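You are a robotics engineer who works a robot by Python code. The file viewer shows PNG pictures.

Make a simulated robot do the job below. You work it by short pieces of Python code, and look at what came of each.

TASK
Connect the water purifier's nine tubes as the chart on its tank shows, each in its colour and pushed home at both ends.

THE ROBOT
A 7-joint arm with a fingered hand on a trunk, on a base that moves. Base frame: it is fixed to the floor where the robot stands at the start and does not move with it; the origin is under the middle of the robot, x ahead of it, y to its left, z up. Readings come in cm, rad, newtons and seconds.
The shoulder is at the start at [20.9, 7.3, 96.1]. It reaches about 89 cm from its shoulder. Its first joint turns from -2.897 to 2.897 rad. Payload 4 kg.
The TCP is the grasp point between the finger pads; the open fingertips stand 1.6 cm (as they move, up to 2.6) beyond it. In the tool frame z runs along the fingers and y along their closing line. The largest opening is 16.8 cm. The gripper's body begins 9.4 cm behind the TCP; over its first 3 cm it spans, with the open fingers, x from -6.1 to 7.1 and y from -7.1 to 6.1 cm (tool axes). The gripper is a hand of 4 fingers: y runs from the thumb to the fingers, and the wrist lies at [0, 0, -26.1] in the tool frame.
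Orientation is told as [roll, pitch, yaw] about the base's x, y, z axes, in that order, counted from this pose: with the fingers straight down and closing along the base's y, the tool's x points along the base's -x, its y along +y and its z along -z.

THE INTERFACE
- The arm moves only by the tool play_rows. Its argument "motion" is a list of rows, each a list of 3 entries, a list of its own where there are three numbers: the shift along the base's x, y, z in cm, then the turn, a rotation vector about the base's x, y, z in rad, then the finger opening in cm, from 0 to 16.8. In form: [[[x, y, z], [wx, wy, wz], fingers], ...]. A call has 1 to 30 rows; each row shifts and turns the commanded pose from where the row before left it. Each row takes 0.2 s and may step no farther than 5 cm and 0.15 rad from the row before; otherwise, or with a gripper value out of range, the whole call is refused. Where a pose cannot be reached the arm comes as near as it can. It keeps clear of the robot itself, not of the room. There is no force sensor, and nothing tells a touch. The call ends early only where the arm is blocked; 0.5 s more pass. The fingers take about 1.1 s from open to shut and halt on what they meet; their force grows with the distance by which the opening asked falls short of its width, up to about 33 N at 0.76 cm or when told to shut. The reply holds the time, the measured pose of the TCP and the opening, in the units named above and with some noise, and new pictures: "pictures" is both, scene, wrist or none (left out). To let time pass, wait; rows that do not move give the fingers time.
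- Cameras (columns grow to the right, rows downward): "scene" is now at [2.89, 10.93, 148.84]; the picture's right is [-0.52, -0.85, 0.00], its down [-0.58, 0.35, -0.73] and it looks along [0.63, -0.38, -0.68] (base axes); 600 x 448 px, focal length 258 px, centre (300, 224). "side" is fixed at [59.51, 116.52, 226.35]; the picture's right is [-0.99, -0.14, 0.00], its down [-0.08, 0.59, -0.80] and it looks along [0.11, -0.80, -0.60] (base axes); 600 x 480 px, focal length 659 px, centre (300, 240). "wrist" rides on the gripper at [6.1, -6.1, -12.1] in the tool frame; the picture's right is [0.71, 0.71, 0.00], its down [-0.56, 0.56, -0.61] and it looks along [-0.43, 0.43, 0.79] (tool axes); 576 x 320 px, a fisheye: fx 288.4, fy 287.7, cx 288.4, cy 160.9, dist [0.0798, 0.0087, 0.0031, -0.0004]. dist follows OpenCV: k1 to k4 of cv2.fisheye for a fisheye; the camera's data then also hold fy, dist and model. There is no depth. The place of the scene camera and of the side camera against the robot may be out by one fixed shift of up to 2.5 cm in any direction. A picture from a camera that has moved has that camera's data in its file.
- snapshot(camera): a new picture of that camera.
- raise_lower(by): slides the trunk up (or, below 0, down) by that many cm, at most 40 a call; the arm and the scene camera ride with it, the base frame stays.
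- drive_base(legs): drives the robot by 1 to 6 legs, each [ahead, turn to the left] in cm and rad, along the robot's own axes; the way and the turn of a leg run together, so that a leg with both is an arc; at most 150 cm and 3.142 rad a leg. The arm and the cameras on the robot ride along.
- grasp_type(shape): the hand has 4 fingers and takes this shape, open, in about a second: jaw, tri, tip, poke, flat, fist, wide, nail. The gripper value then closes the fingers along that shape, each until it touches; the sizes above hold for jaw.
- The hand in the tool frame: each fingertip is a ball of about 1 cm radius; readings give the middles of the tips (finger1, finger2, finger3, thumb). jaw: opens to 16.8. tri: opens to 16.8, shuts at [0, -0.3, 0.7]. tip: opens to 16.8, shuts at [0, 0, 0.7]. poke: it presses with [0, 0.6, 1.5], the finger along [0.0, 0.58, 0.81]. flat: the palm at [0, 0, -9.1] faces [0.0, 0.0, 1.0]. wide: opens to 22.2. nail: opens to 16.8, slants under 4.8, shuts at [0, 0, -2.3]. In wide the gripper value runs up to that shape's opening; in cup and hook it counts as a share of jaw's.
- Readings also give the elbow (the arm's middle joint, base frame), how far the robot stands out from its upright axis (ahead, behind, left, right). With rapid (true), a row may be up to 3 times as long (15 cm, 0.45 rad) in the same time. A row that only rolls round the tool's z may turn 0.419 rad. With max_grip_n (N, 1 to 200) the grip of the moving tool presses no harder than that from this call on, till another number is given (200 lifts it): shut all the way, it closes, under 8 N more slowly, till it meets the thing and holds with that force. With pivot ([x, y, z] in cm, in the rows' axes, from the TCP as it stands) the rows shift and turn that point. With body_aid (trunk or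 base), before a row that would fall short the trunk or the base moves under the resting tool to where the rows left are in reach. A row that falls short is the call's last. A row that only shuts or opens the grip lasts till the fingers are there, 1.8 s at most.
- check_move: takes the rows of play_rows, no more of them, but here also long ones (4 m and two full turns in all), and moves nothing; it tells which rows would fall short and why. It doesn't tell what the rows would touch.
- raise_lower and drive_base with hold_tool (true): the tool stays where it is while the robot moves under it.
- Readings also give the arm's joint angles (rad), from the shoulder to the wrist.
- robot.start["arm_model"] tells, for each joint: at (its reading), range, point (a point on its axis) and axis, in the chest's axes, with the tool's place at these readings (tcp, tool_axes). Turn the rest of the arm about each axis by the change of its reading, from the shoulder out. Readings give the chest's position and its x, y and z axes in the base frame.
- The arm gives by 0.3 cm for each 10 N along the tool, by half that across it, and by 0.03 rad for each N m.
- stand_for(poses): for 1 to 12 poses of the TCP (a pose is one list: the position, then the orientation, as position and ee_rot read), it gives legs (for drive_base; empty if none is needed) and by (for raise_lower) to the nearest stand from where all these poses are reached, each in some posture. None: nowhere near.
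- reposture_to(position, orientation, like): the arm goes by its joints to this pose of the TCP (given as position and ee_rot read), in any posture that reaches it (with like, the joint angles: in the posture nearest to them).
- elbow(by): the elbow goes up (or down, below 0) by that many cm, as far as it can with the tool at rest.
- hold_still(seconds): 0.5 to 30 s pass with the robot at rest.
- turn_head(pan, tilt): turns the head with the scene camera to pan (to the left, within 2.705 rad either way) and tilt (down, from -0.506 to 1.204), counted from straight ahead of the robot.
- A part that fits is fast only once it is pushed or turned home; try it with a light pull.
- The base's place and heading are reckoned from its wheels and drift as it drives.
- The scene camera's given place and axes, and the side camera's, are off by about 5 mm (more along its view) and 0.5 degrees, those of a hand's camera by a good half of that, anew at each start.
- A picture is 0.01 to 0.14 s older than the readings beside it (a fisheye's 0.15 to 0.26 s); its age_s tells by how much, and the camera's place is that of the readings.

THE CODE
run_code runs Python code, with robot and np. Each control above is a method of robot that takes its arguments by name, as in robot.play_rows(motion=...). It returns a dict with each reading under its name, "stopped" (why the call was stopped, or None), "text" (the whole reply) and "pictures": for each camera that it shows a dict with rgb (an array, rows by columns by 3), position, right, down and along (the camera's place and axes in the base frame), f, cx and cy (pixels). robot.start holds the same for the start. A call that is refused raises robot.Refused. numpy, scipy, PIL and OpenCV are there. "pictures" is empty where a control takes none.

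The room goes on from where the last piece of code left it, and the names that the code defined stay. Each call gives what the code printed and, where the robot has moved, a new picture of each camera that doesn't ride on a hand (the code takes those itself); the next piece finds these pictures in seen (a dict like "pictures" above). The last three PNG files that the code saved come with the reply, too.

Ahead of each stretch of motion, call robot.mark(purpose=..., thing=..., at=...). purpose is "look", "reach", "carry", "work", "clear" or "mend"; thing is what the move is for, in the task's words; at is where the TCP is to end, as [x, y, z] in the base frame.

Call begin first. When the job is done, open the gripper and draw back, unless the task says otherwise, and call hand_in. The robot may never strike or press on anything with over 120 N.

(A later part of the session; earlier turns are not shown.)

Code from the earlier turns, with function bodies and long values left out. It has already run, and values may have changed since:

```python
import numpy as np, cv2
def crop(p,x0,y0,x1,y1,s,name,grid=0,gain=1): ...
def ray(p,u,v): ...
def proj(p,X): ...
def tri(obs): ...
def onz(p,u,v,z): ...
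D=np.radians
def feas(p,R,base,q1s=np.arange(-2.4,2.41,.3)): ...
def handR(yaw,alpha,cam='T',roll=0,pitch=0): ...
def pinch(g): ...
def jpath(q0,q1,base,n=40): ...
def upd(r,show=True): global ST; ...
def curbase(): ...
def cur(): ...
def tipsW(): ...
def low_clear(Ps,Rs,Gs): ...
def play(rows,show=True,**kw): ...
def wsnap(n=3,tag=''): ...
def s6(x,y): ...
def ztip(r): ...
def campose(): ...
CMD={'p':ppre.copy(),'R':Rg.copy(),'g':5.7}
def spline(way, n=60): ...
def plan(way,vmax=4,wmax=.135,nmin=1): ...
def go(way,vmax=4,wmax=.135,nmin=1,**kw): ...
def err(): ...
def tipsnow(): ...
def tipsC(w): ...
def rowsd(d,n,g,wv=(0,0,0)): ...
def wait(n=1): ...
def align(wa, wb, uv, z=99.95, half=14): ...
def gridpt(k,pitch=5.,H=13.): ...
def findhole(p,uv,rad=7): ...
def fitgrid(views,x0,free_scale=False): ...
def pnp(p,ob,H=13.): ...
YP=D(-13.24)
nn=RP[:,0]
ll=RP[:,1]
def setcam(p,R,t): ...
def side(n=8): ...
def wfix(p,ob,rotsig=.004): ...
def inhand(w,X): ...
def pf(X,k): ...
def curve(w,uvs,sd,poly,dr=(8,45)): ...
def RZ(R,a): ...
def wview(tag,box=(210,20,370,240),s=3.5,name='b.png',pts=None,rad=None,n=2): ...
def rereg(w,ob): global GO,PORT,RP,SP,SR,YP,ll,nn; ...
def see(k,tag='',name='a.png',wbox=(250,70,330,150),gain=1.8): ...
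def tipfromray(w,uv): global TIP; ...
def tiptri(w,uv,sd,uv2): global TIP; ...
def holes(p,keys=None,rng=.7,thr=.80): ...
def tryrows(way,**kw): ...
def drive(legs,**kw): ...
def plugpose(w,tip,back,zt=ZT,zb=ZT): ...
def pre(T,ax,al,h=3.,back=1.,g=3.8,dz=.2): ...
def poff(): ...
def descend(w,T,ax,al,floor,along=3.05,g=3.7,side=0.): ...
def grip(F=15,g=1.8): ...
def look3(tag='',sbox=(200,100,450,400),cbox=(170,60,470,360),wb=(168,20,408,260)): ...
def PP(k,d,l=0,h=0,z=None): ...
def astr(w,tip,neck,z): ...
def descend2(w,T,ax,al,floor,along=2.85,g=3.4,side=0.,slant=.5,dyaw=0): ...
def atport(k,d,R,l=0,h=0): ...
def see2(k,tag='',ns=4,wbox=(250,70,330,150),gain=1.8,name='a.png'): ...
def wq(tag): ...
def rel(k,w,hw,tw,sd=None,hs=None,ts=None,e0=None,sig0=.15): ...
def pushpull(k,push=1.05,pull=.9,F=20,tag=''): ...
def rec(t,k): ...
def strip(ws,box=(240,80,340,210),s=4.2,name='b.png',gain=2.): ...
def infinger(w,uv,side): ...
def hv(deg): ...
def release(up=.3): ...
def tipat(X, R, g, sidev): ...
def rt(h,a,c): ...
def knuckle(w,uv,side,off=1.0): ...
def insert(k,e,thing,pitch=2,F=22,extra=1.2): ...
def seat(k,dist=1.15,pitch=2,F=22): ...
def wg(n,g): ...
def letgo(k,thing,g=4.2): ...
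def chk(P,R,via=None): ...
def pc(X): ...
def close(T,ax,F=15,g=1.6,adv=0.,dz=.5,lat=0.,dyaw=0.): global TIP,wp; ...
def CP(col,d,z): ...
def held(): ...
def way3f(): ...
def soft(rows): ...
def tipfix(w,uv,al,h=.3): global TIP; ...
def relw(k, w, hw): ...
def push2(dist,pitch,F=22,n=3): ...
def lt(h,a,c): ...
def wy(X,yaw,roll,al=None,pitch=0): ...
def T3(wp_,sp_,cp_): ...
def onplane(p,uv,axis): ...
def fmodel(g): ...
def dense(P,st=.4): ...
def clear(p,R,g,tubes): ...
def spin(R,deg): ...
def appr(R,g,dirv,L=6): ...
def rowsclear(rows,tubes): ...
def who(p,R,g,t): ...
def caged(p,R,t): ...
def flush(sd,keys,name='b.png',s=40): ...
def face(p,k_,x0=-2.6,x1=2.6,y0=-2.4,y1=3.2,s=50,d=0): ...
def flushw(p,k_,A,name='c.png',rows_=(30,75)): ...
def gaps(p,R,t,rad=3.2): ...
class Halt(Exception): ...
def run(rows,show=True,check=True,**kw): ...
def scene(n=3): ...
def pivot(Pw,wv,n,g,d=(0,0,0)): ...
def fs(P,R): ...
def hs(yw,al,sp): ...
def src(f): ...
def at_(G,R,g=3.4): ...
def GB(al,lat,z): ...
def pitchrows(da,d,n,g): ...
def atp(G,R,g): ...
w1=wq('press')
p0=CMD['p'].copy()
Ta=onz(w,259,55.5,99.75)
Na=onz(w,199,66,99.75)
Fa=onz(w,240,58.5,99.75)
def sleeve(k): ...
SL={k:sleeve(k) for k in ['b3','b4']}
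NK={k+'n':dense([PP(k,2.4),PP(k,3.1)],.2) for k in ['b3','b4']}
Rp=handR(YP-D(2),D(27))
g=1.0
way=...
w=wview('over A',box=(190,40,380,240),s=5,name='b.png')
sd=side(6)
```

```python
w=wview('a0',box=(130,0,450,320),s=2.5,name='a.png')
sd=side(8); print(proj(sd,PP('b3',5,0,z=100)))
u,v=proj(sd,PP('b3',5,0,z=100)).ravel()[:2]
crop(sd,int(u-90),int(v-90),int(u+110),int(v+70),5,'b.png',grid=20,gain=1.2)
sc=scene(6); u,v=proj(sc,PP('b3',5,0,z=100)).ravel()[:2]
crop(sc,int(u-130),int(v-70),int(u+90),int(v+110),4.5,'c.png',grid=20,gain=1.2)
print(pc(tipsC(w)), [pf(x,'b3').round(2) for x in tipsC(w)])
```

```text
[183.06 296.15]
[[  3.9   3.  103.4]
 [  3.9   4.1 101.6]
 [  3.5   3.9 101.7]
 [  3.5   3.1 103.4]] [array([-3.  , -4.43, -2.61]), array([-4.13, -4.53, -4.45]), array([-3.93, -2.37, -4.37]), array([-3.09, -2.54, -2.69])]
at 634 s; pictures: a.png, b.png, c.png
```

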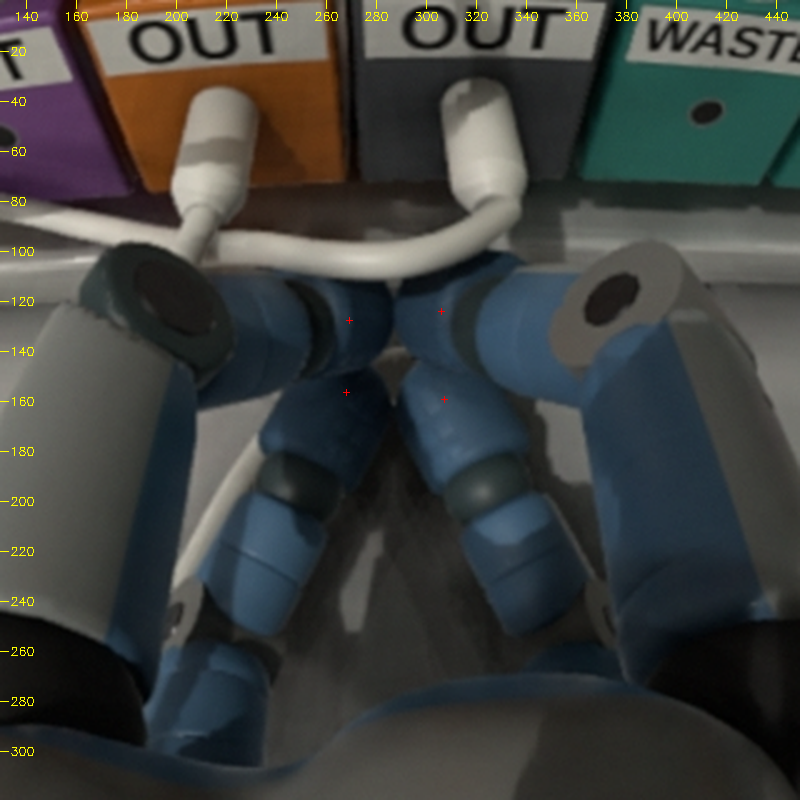

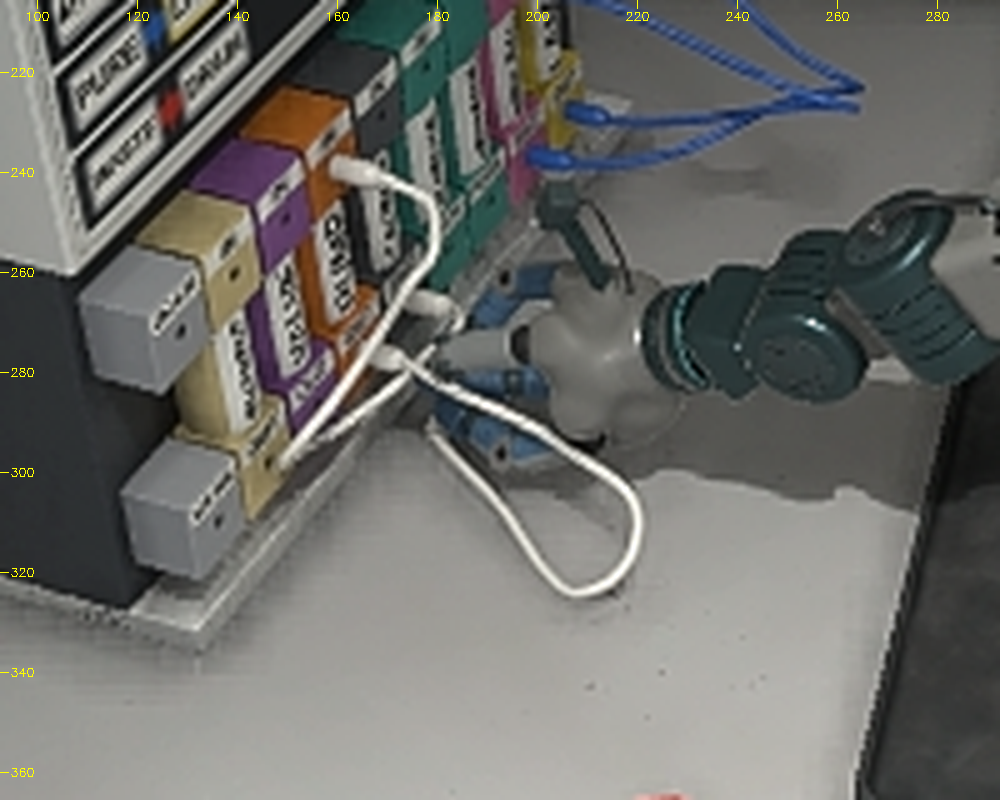

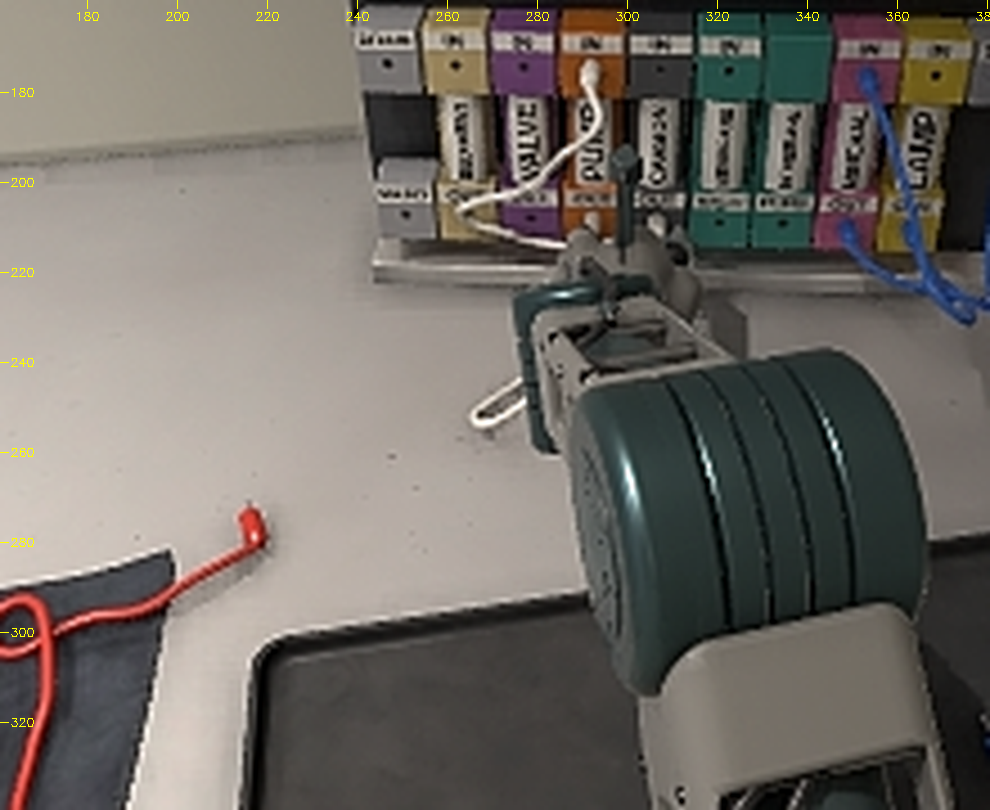

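```python
crop(w,250,120,330,200,10,'a.png',grid=10,gain=2.2)
for v in (138,142,150,158,165):
    print(v,pf(onz(w,288,v,99.75),'b3').round(2))
for uv in [(240,160),(220,195),(203,232)]:
    print(uv,pf(onz(w,*uv,99.4),'b3').round(2))
```

```text
138 [-1.7  -3.55 -6.3 ]
142 [-2.   -3.54 -6.3 ]
150 [-2.58 -3.52 -6.3 ]
158 [-3.14 -3.5  -6.3 ]
165 [-3.62 -3.48 -6.3 ]
(240, 160) [-3.01 -0.43 -6.65]
(220, 195) [-5.35  0.74 -6.65]
(203, 232) [-7.64  1.66 -6.65]
at 634 s; pictures: a.png
```

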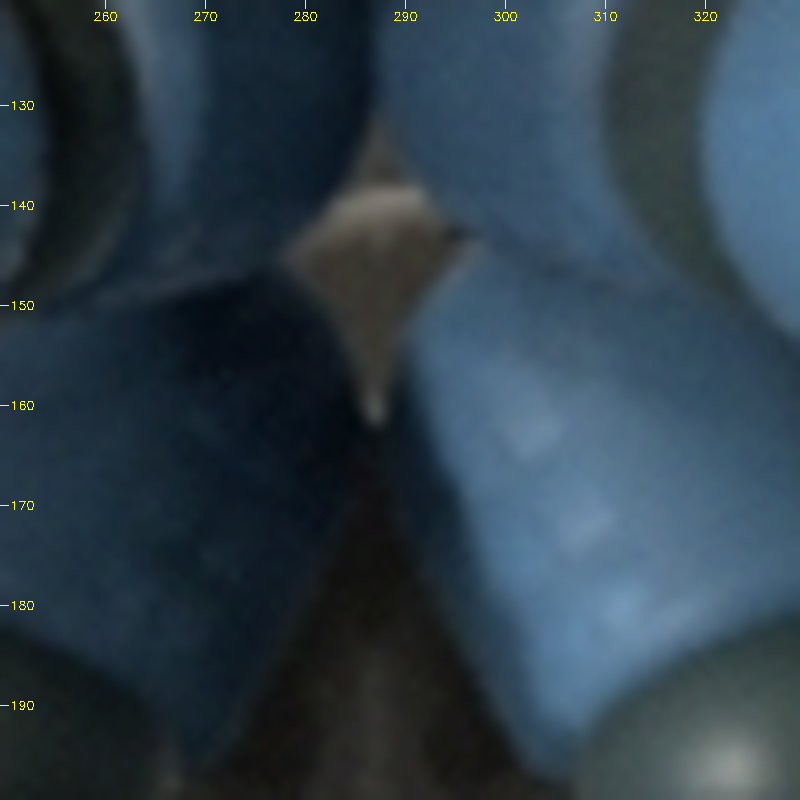

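```python
robot.mark(purpose='mend',thing='white tube, loose plug',at=(CMD['p']+1.4*nn-.4*ll).tolist())
r=run(rowsd(1.4*nn-.4*ll,3,CMD['g']),show=False)
w=wview('a1',box=(130,0,450,320),s=2.5,name='a.png')
crop(w,250,120,330,200,10,'b.png',grid=10,gain=2.2)
print([pf(x,'b3').round(2) for x in tipsC(w)])
for v in (138,150,160,170,180):
    print(v,pf(onz(w,288,v,99.75),'b3').round(2))
sd=side(8); crop(sd,93,206,293,366,5,'c.png',grid=20,gain=1.2)
```

```text
[array([-2.57, -4.41, -2.63]), array([-3.31, -4.69, -4.34]), array([-3.11, -2.53, -4.26]), array([-2.19, -2.54, -2.48])]
138 [-0.79 -3.71 -6.3 ]
150 [-1.68 -3.68 -6.3 ]
160 [-2.39 -3.66 -6.3 ]
170 [-3.07 -3.64 -6.3 ]
180 [-3.74 -3.62 -6.3 ]
at 635 s; pictures: scene, side, a.png, b.png, c.png
```

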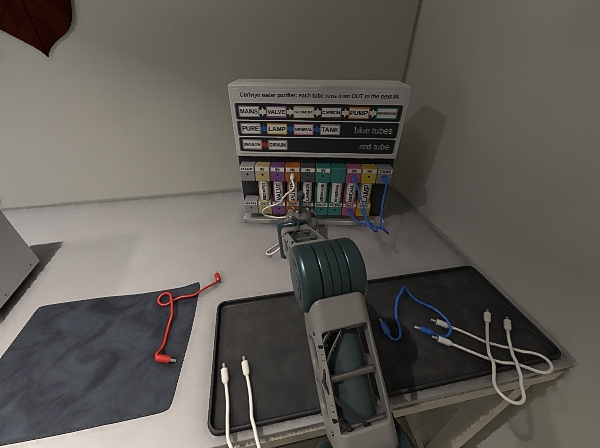

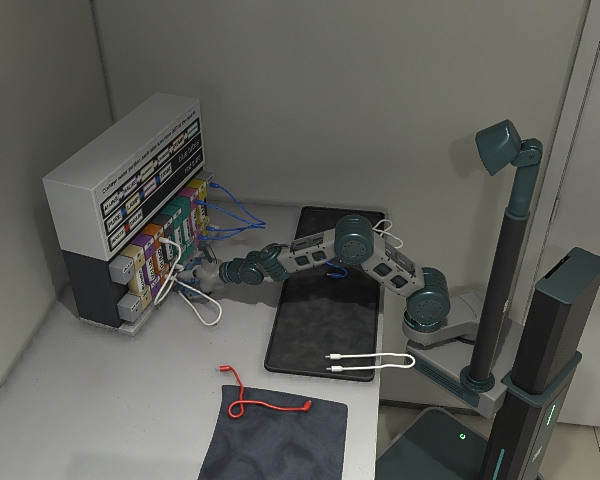

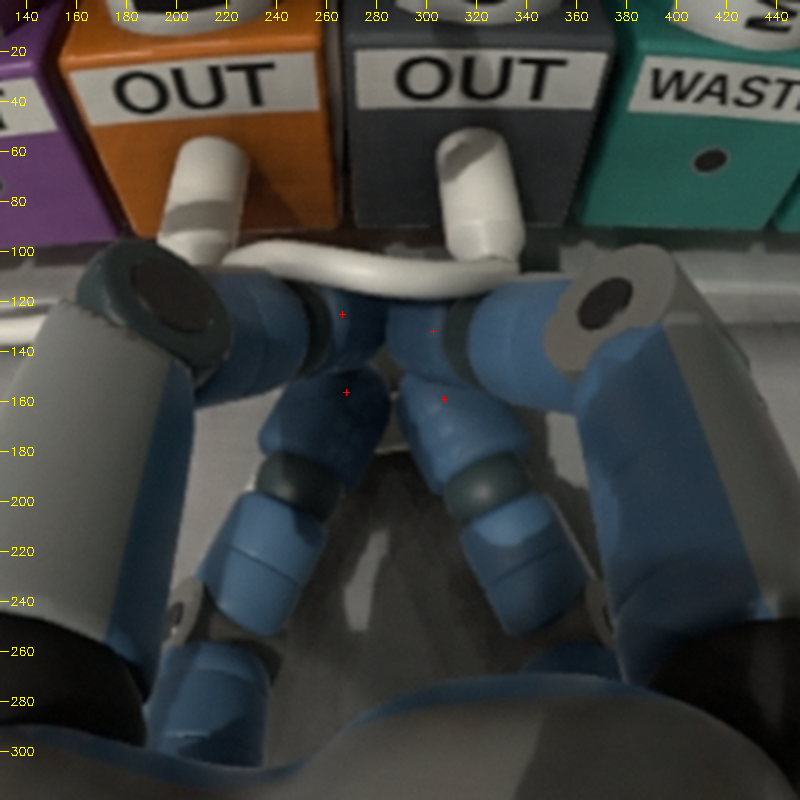

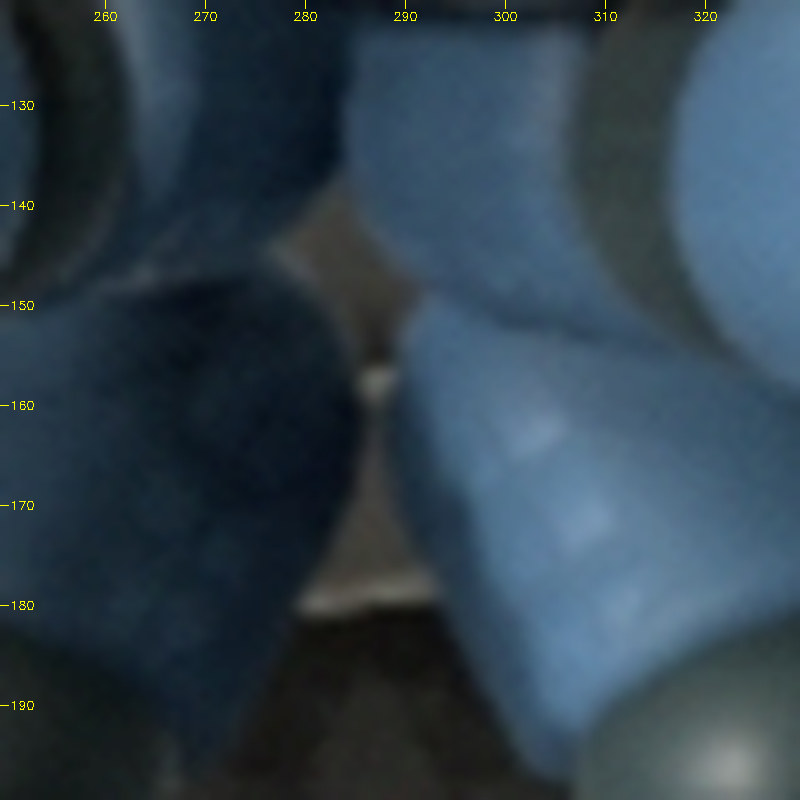

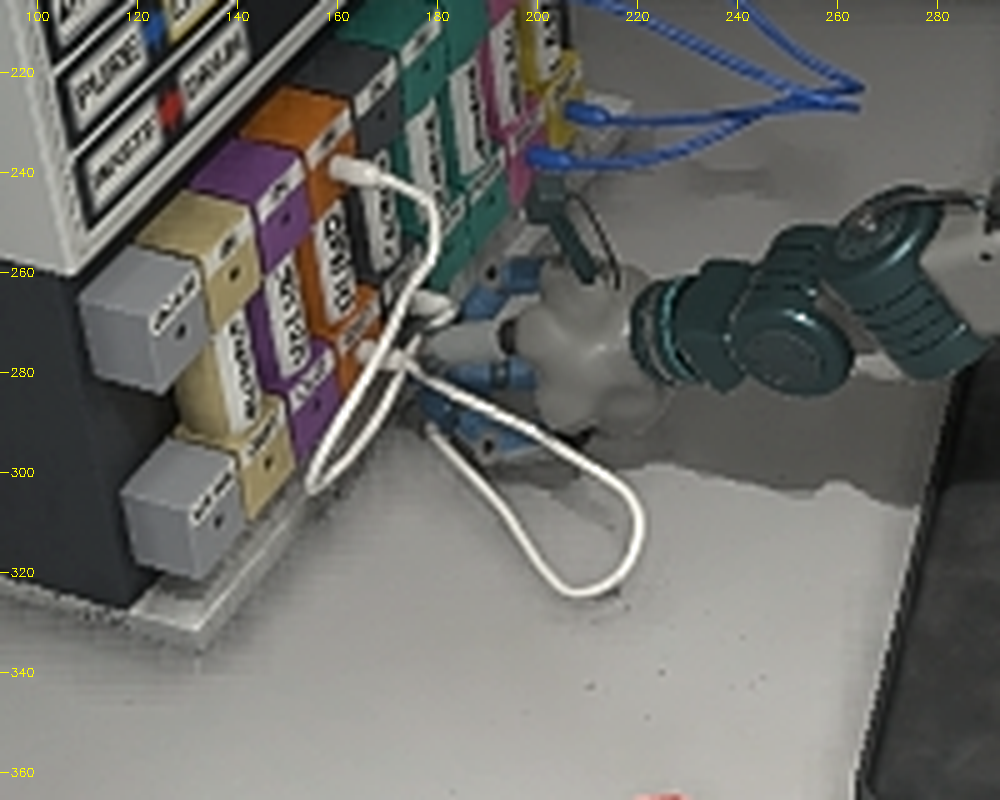

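```python
print('cmd-act',pf(CMD['p'],'b3')-pf(w['pt'],'b3'))
robot.mark(purpose='mend',thing='white tube, loose plug',at=(CMD['p']-1.3*nn-2.5*ll+[0,0,-.45]).tolist())
r=run(rowsd(-.55*nn+[0,0,-.45],2,CMD['g'])+rowsd(-.45*nn-.8*ll,2,CMD['g'])+rowsd(-.35*nn-1.7*ll,2,CMD['g']),show=False)
w=wview('a2',box=(130,0,450,320),s=2.5,name='a.png')
crop(w,250,120,330,200,10,'b.png',grid=10,gain=2.2)
print([pf(x,'b3').round(2) for x in tipsC(w)])
for v in (138,150,160,170,180):
    print(v,pf(onz(w,288,v,99.75),'b3').round(2))
sd=side(8); crop(sd,93,206,293,366,5,'c.png',grid=20,gain=1.2)
```

```text
cmd-act [ 0.62 -0.11  0.04]
[array([-3.16, -6.82, -2.79]), array([-4.2 , -6.78, -4.69]), array([-4.13, -4.69, -4.71]), array([-3.1 , -4.62, -2.84])]
138 [-1.9  -5.77 -6.3 ]
150 [-2.77 -5.75 -6.3 ]
160 [-3.46 -5.74 -6.3 ]
170 [-4.13 -5.72 -6.3 ]
180 [-4.78 -5.7  -6.3 ]
at 636 s; pictures: scene, side, a.png, b.png, c.png
```

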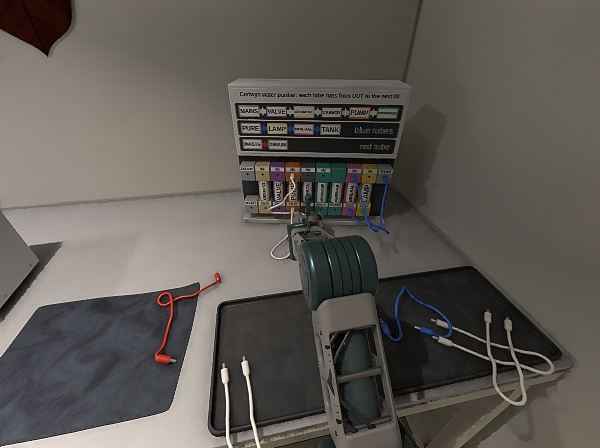

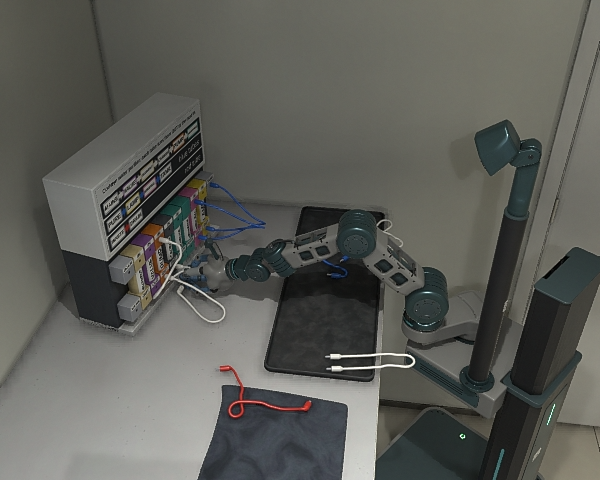

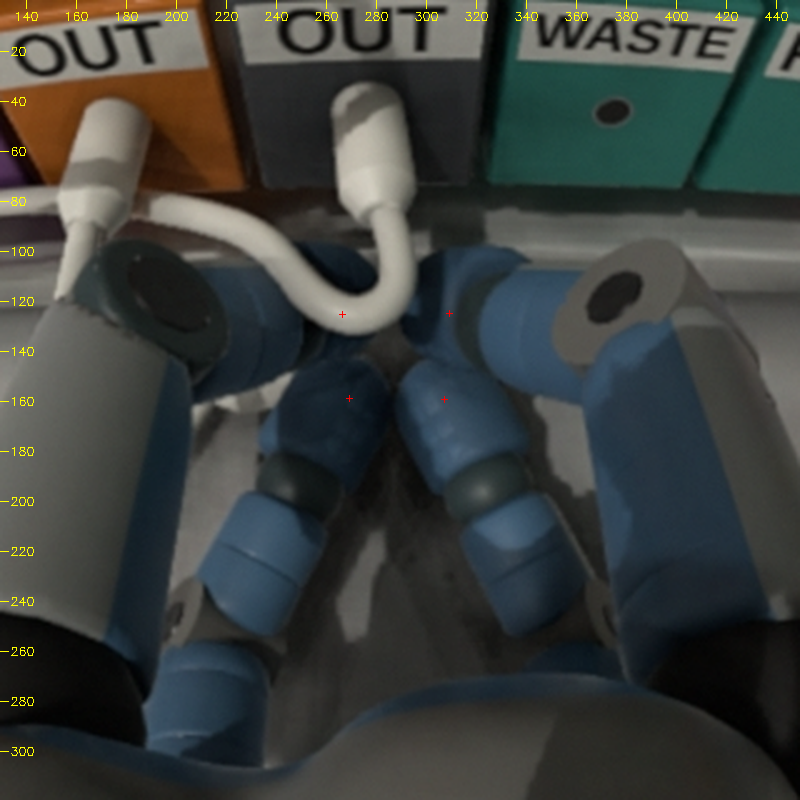

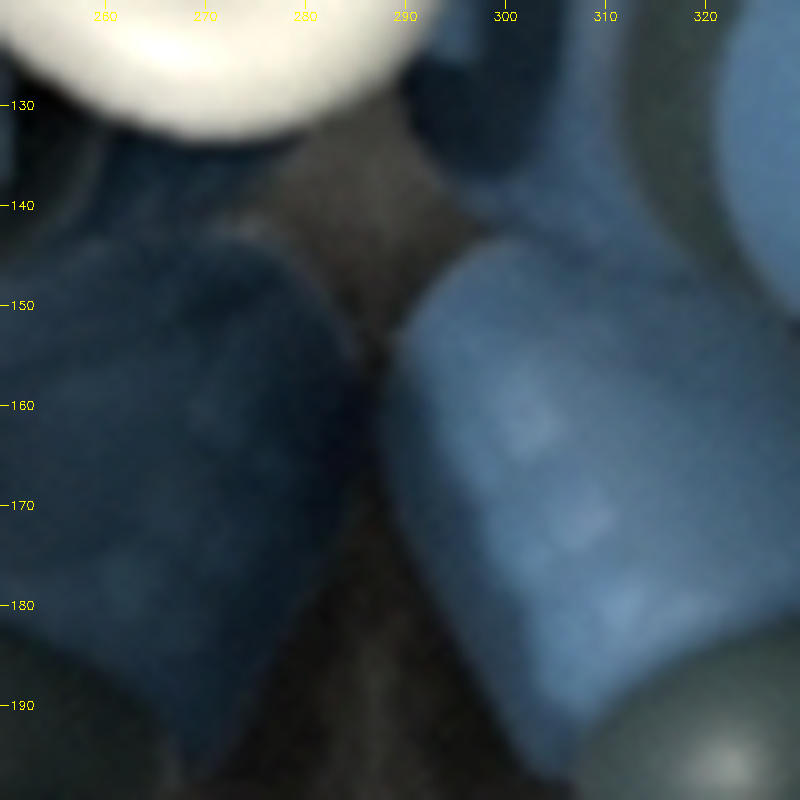

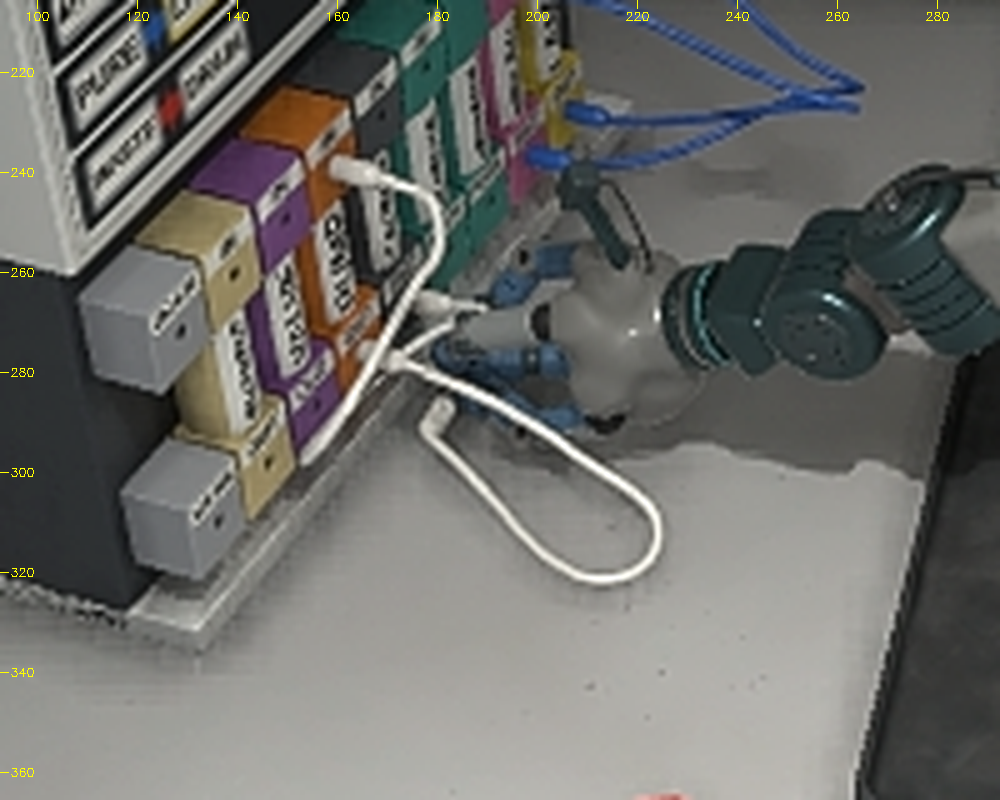

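```python
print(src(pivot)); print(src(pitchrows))
for uv in [(222,161),(235,163),(245,160),(247,150),(210,165)]:
    print(uv,pf(onz(w,*uv,99.75),'b3').round(2))
crop(w,190,130,290,200,9,'b.png',grid=10,gain=1.8)
for uv in [(183,286),(179,291),(186,300),(195,310),(205,319)]:
    print(uv,pf(onz(sd,*uv,99.6),'b3').round(2))
print(pinch(1.0), CMD['R'].T@(tipsC(w)[1:3].mean(0)-w['pt']))
```

```text
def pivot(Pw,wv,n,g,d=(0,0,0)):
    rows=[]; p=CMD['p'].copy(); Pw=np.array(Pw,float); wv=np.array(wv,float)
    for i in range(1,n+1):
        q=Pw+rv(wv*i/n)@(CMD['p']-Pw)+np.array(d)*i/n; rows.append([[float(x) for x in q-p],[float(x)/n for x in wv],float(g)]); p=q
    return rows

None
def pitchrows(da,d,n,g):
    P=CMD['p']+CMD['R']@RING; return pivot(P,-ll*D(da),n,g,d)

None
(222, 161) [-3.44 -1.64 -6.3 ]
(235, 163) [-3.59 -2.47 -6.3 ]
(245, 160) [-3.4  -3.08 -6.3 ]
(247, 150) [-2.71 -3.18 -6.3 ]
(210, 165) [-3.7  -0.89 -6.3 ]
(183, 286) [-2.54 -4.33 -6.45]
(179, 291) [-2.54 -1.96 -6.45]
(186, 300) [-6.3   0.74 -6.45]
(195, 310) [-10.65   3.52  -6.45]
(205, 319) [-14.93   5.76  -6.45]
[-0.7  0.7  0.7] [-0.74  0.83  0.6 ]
at 636 s; pictures: b.png
```

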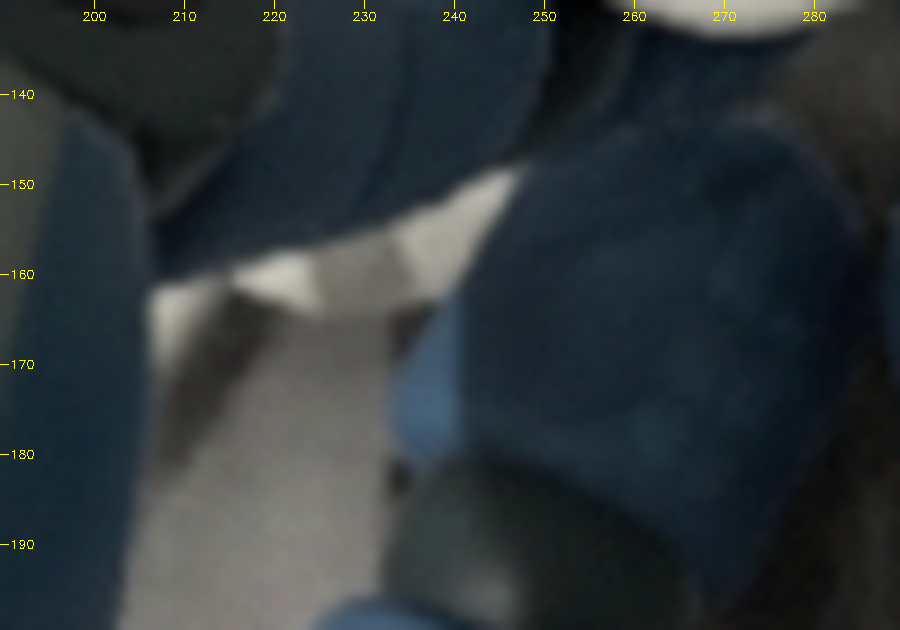

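```python
Rq=handR(YP-D(1),D(22.5)); mloc=CMD['R'].T@(tipsC(w)[1:3].mean(0)-w['pt']); offp=w['pt']-CMD['p']; print(offp)
def tcpfor(G,R): return np.array(G)-R@mloc-offp
G1=PP('b3',3.9,-4.6,z=101.85); G2=PP('b3',3.0,-3.9,z=101.55)
robot.mark(purpose='mend',thing='white tube, loose plug',at=tcpfor(G2,Rq).tolist())
r=go([(tcpfor(G1,Rq),Rq,1.0),(tcpfor(G2,Rq),Rq,1.0)],vmax=.8,wmax=.05,show=False)
w=wview('a3',box=(130,0,450,320),s=2.5,name='a.png')
crop(w,240,120,330,210,9,'b.png',grid=10,gain=2.2)
print([pf(x,'b3').round(2) for x in tipsC(w)],'cmd-act',pf(CMD['p'],'b3')-pf(w['pt'],'b3'))
for v in (150,160,170,180,190):
    print(v,pf(onz(w,288,v,99.75),'b3').round(2))
```

```text
[-0.04  0.55  0.06]
[array([-2.04, -5.74, -2.41]), array([-2.93, -5.71, -4.38]), array([-2.86, -3.62, -4.4 ]), array([-2.03, -3.64, -2.45])] cmd-act [ 0.06  0.24 -0.17]
150 [-1.12 -4.69 -6.3 ]
160 [-1.86 -4.68 -6.3 ]
170 [-2.57 -4.66 -6.3 ]
180 [-3.26 -4.65 -6.3 ]
190 [-3.92 -4.63 -6.3 ]
at 638 s; pictures: scene, side, a.png, b.png
```

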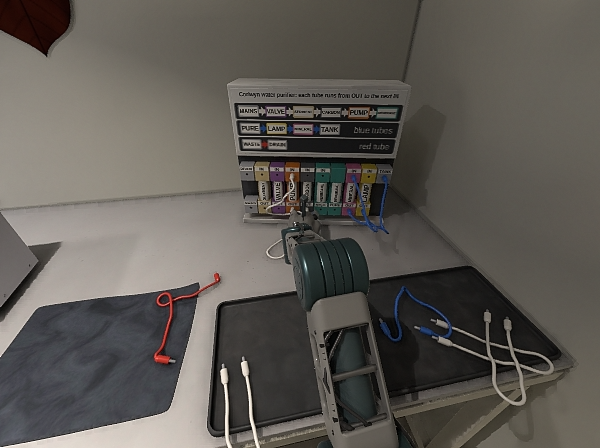

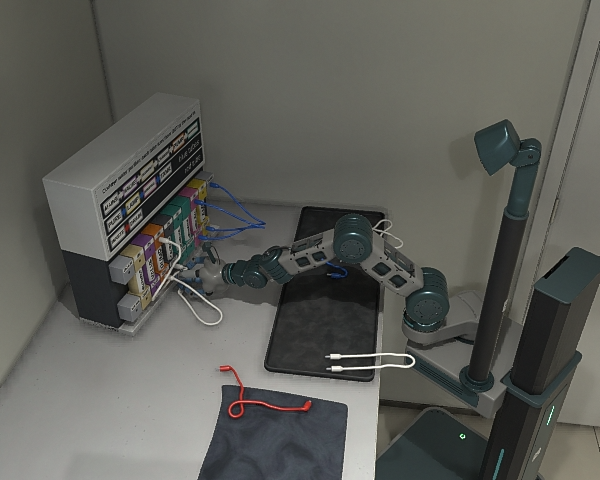

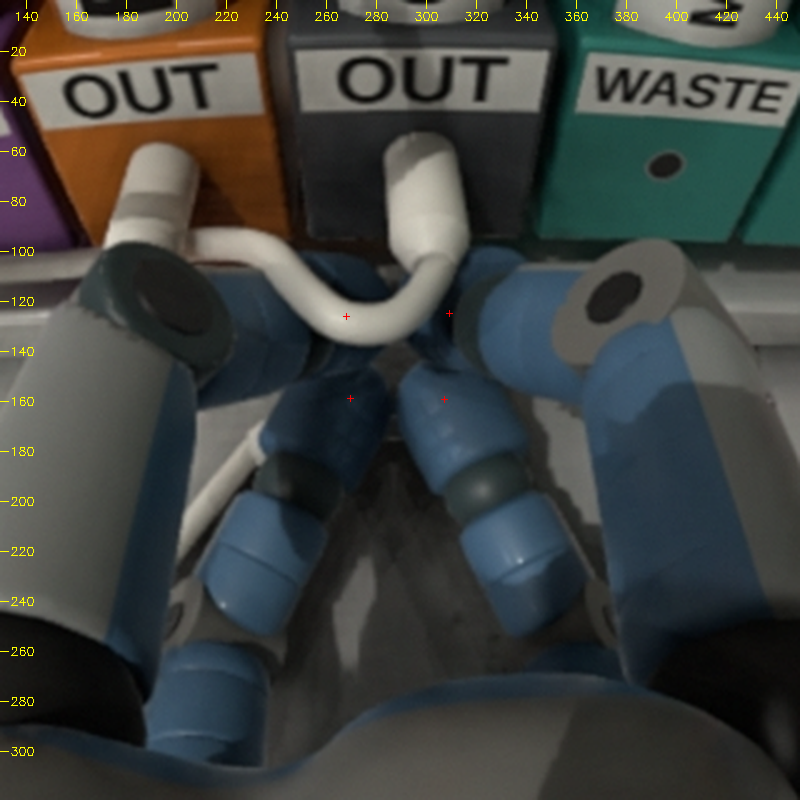

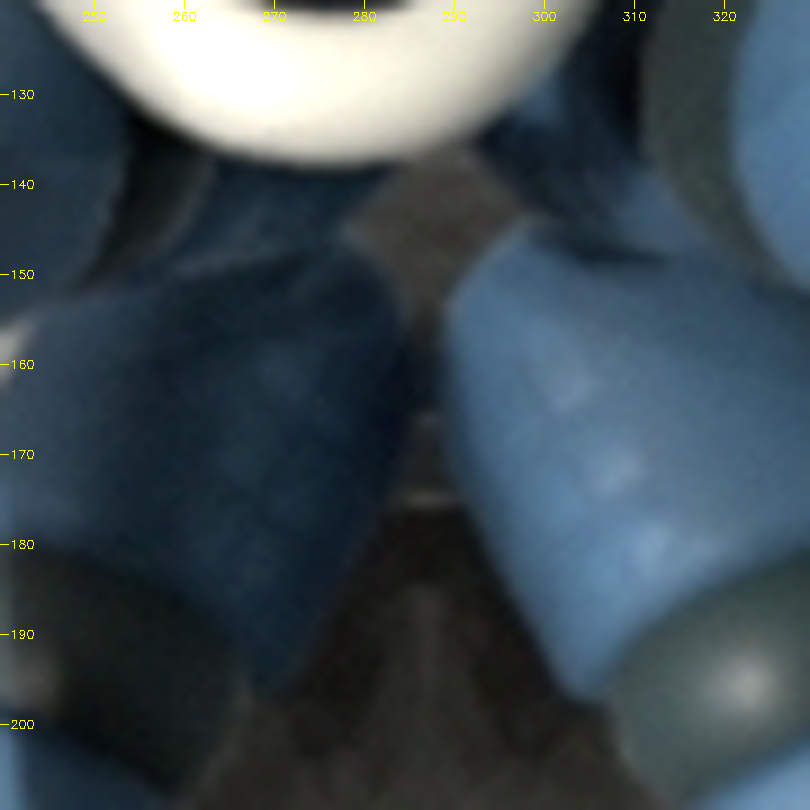

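```python
robot.mark(purpose='mend',thing='white tube, loose plug',at=(CMD['p']-1.3*ll+[0,0,-.5]).tolist())
r=run(rowsd(.75*ll+.1*nn,2,1.0)+rowsd([0,0,-.5],2,1.0),show=False)
w=wsnap(2,'a4'); print([pf(x,'b3').round(2) for x in tipsC(w)],'cmd-act',pf(CMD['p'],'b3')-pf(w['pt'],'b3'))
crop(w,200,120,330,230,7,'a.png',grid=10,gain=2.0)
r=run(rowsd(-2*ll-.15*nn,3,1.0),show=False)
w=wsnap(2,'a5'); print([pf(x,'b3').round(2) for x in tipsC(w)],'cmd-act',pf(CMD['p'],'b3')-pf(w['pt'],'b3'))
crop(w,200,120,330,230,7,'b.png',grid=10,gain=2.0)
sd=side(8); crop(sd,93,206,293,366,5,'c.png',grid=20,gain=1.2)
```

```text
[array([-1.84, -5.04, -2.8 ]), array([-2.73, -5.01, -4.78]), array([-2.57, -2.92, -4.64]), array([-1.79, -2.94, -2.84])] cmd-act [-0.04  0.29 -0.28]
[array([-2.03, -6.52, -2.9 ]), array([-2.91, -6.5 , -4.88]), array([-2.8 , -4.42, -4.82]), array([-1.88, -4.27, -2.87])] cmd-act [-0.   -0.22 -0.18]
at 640 s; pictures: scene, side, a.png, b.png, c.png
```

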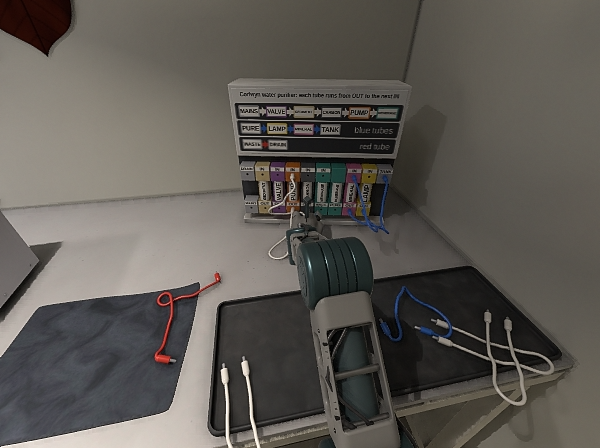

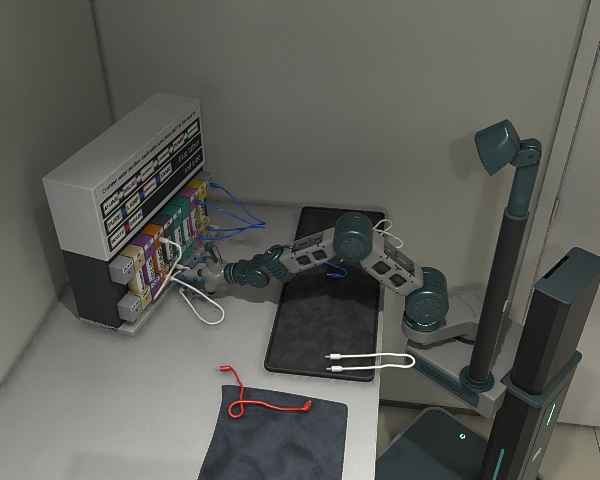

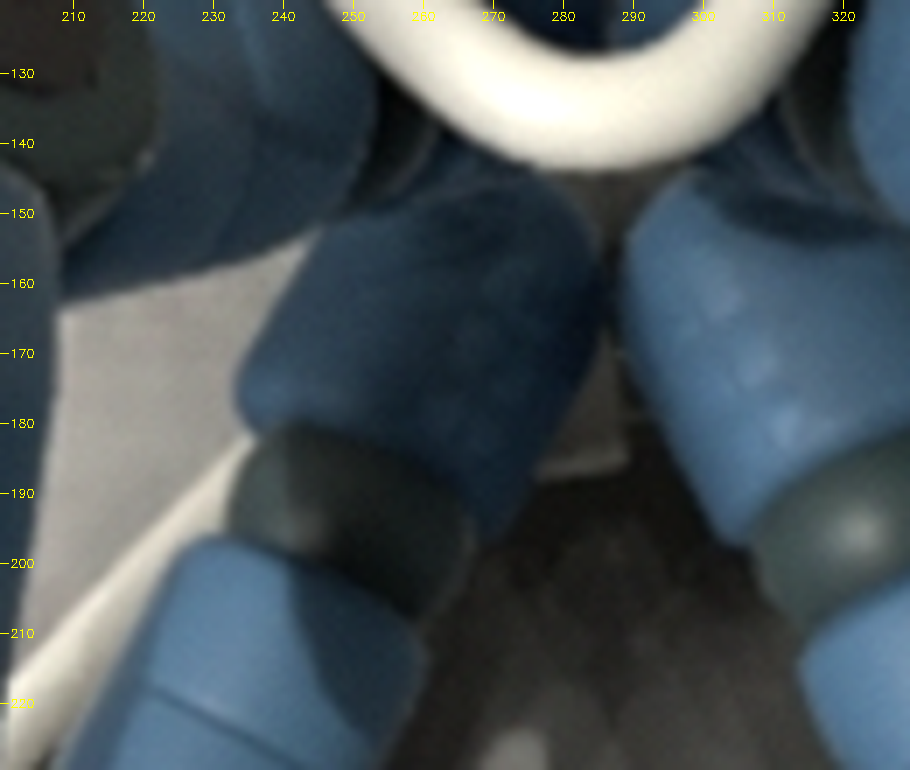

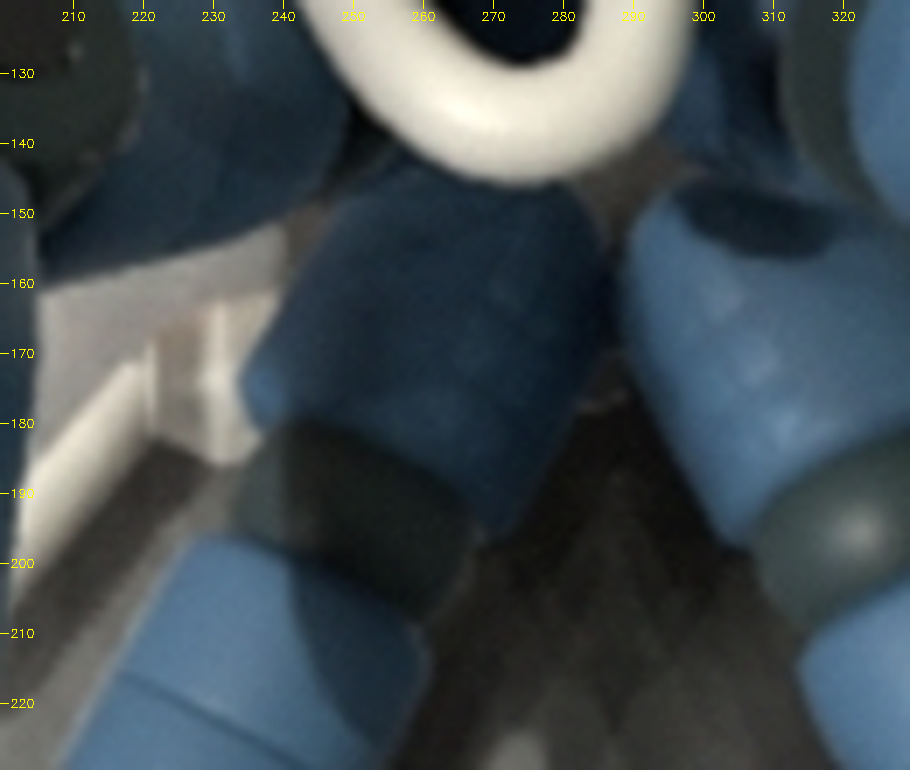

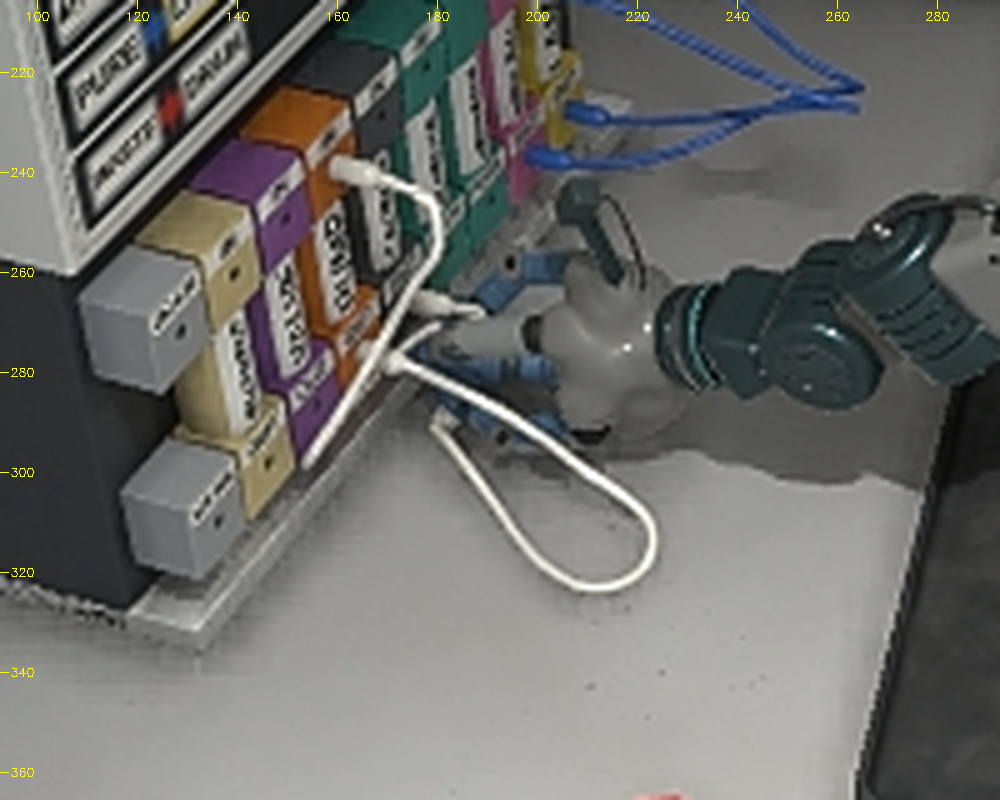

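```python
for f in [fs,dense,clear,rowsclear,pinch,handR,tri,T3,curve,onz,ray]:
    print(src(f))
sc=scene(8); crop(sc,245,195,325,275,11,'a.png',grid=10,gain=1.2)
crop(sd,160,260,240,335,11,'b.png',grid=10,gain=1.1)
```

```text
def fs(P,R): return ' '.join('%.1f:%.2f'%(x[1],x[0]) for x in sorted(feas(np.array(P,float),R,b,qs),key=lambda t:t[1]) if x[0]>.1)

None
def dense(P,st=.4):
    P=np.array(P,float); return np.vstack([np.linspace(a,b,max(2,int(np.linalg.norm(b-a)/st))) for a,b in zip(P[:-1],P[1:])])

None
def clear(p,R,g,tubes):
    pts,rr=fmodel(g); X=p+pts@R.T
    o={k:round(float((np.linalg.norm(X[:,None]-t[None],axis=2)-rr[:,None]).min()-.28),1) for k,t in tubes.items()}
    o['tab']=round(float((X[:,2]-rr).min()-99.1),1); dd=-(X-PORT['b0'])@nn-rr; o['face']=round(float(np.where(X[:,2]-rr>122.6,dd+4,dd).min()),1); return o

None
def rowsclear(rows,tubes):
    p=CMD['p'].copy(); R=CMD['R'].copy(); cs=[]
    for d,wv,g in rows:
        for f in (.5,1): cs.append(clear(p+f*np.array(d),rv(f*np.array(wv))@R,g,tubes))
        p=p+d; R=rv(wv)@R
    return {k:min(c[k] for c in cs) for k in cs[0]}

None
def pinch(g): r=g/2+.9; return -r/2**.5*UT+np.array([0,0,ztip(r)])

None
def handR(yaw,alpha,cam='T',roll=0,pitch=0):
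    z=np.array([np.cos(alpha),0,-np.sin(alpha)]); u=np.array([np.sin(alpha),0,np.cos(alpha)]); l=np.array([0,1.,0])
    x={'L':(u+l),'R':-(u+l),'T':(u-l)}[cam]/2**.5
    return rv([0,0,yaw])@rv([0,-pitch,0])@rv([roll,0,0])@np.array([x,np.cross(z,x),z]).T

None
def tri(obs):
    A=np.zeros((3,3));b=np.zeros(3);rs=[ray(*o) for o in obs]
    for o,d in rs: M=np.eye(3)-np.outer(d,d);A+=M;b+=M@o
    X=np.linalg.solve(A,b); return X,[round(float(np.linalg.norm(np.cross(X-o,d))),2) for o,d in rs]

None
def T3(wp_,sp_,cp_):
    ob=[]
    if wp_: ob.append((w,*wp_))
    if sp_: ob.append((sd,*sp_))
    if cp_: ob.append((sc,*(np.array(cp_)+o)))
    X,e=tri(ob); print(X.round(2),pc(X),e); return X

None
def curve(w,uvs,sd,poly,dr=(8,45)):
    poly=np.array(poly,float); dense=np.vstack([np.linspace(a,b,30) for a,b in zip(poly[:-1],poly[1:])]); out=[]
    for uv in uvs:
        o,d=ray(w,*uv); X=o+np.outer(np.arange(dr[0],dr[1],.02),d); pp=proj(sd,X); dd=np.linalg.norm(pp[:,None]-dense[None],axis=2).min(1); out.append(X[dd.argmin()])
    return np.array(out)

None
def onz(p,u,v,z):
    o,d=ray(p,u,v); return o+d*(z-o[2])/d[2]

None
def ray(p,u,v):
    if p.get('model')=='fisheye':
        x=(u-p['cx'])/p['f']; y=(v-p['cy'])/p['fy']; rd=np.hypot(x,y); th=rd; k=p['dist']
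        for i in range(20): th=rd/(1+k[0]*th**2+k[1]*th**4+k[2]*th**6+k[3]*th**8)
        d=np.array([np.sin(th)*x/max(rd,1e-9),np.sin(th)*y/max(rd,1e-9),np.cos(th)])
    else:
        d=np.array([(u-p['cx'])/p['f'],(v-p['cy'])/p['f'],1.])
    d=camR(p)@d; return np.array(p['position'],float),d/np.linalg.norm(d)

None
at 640 s; pictures: a.png, b.png
```

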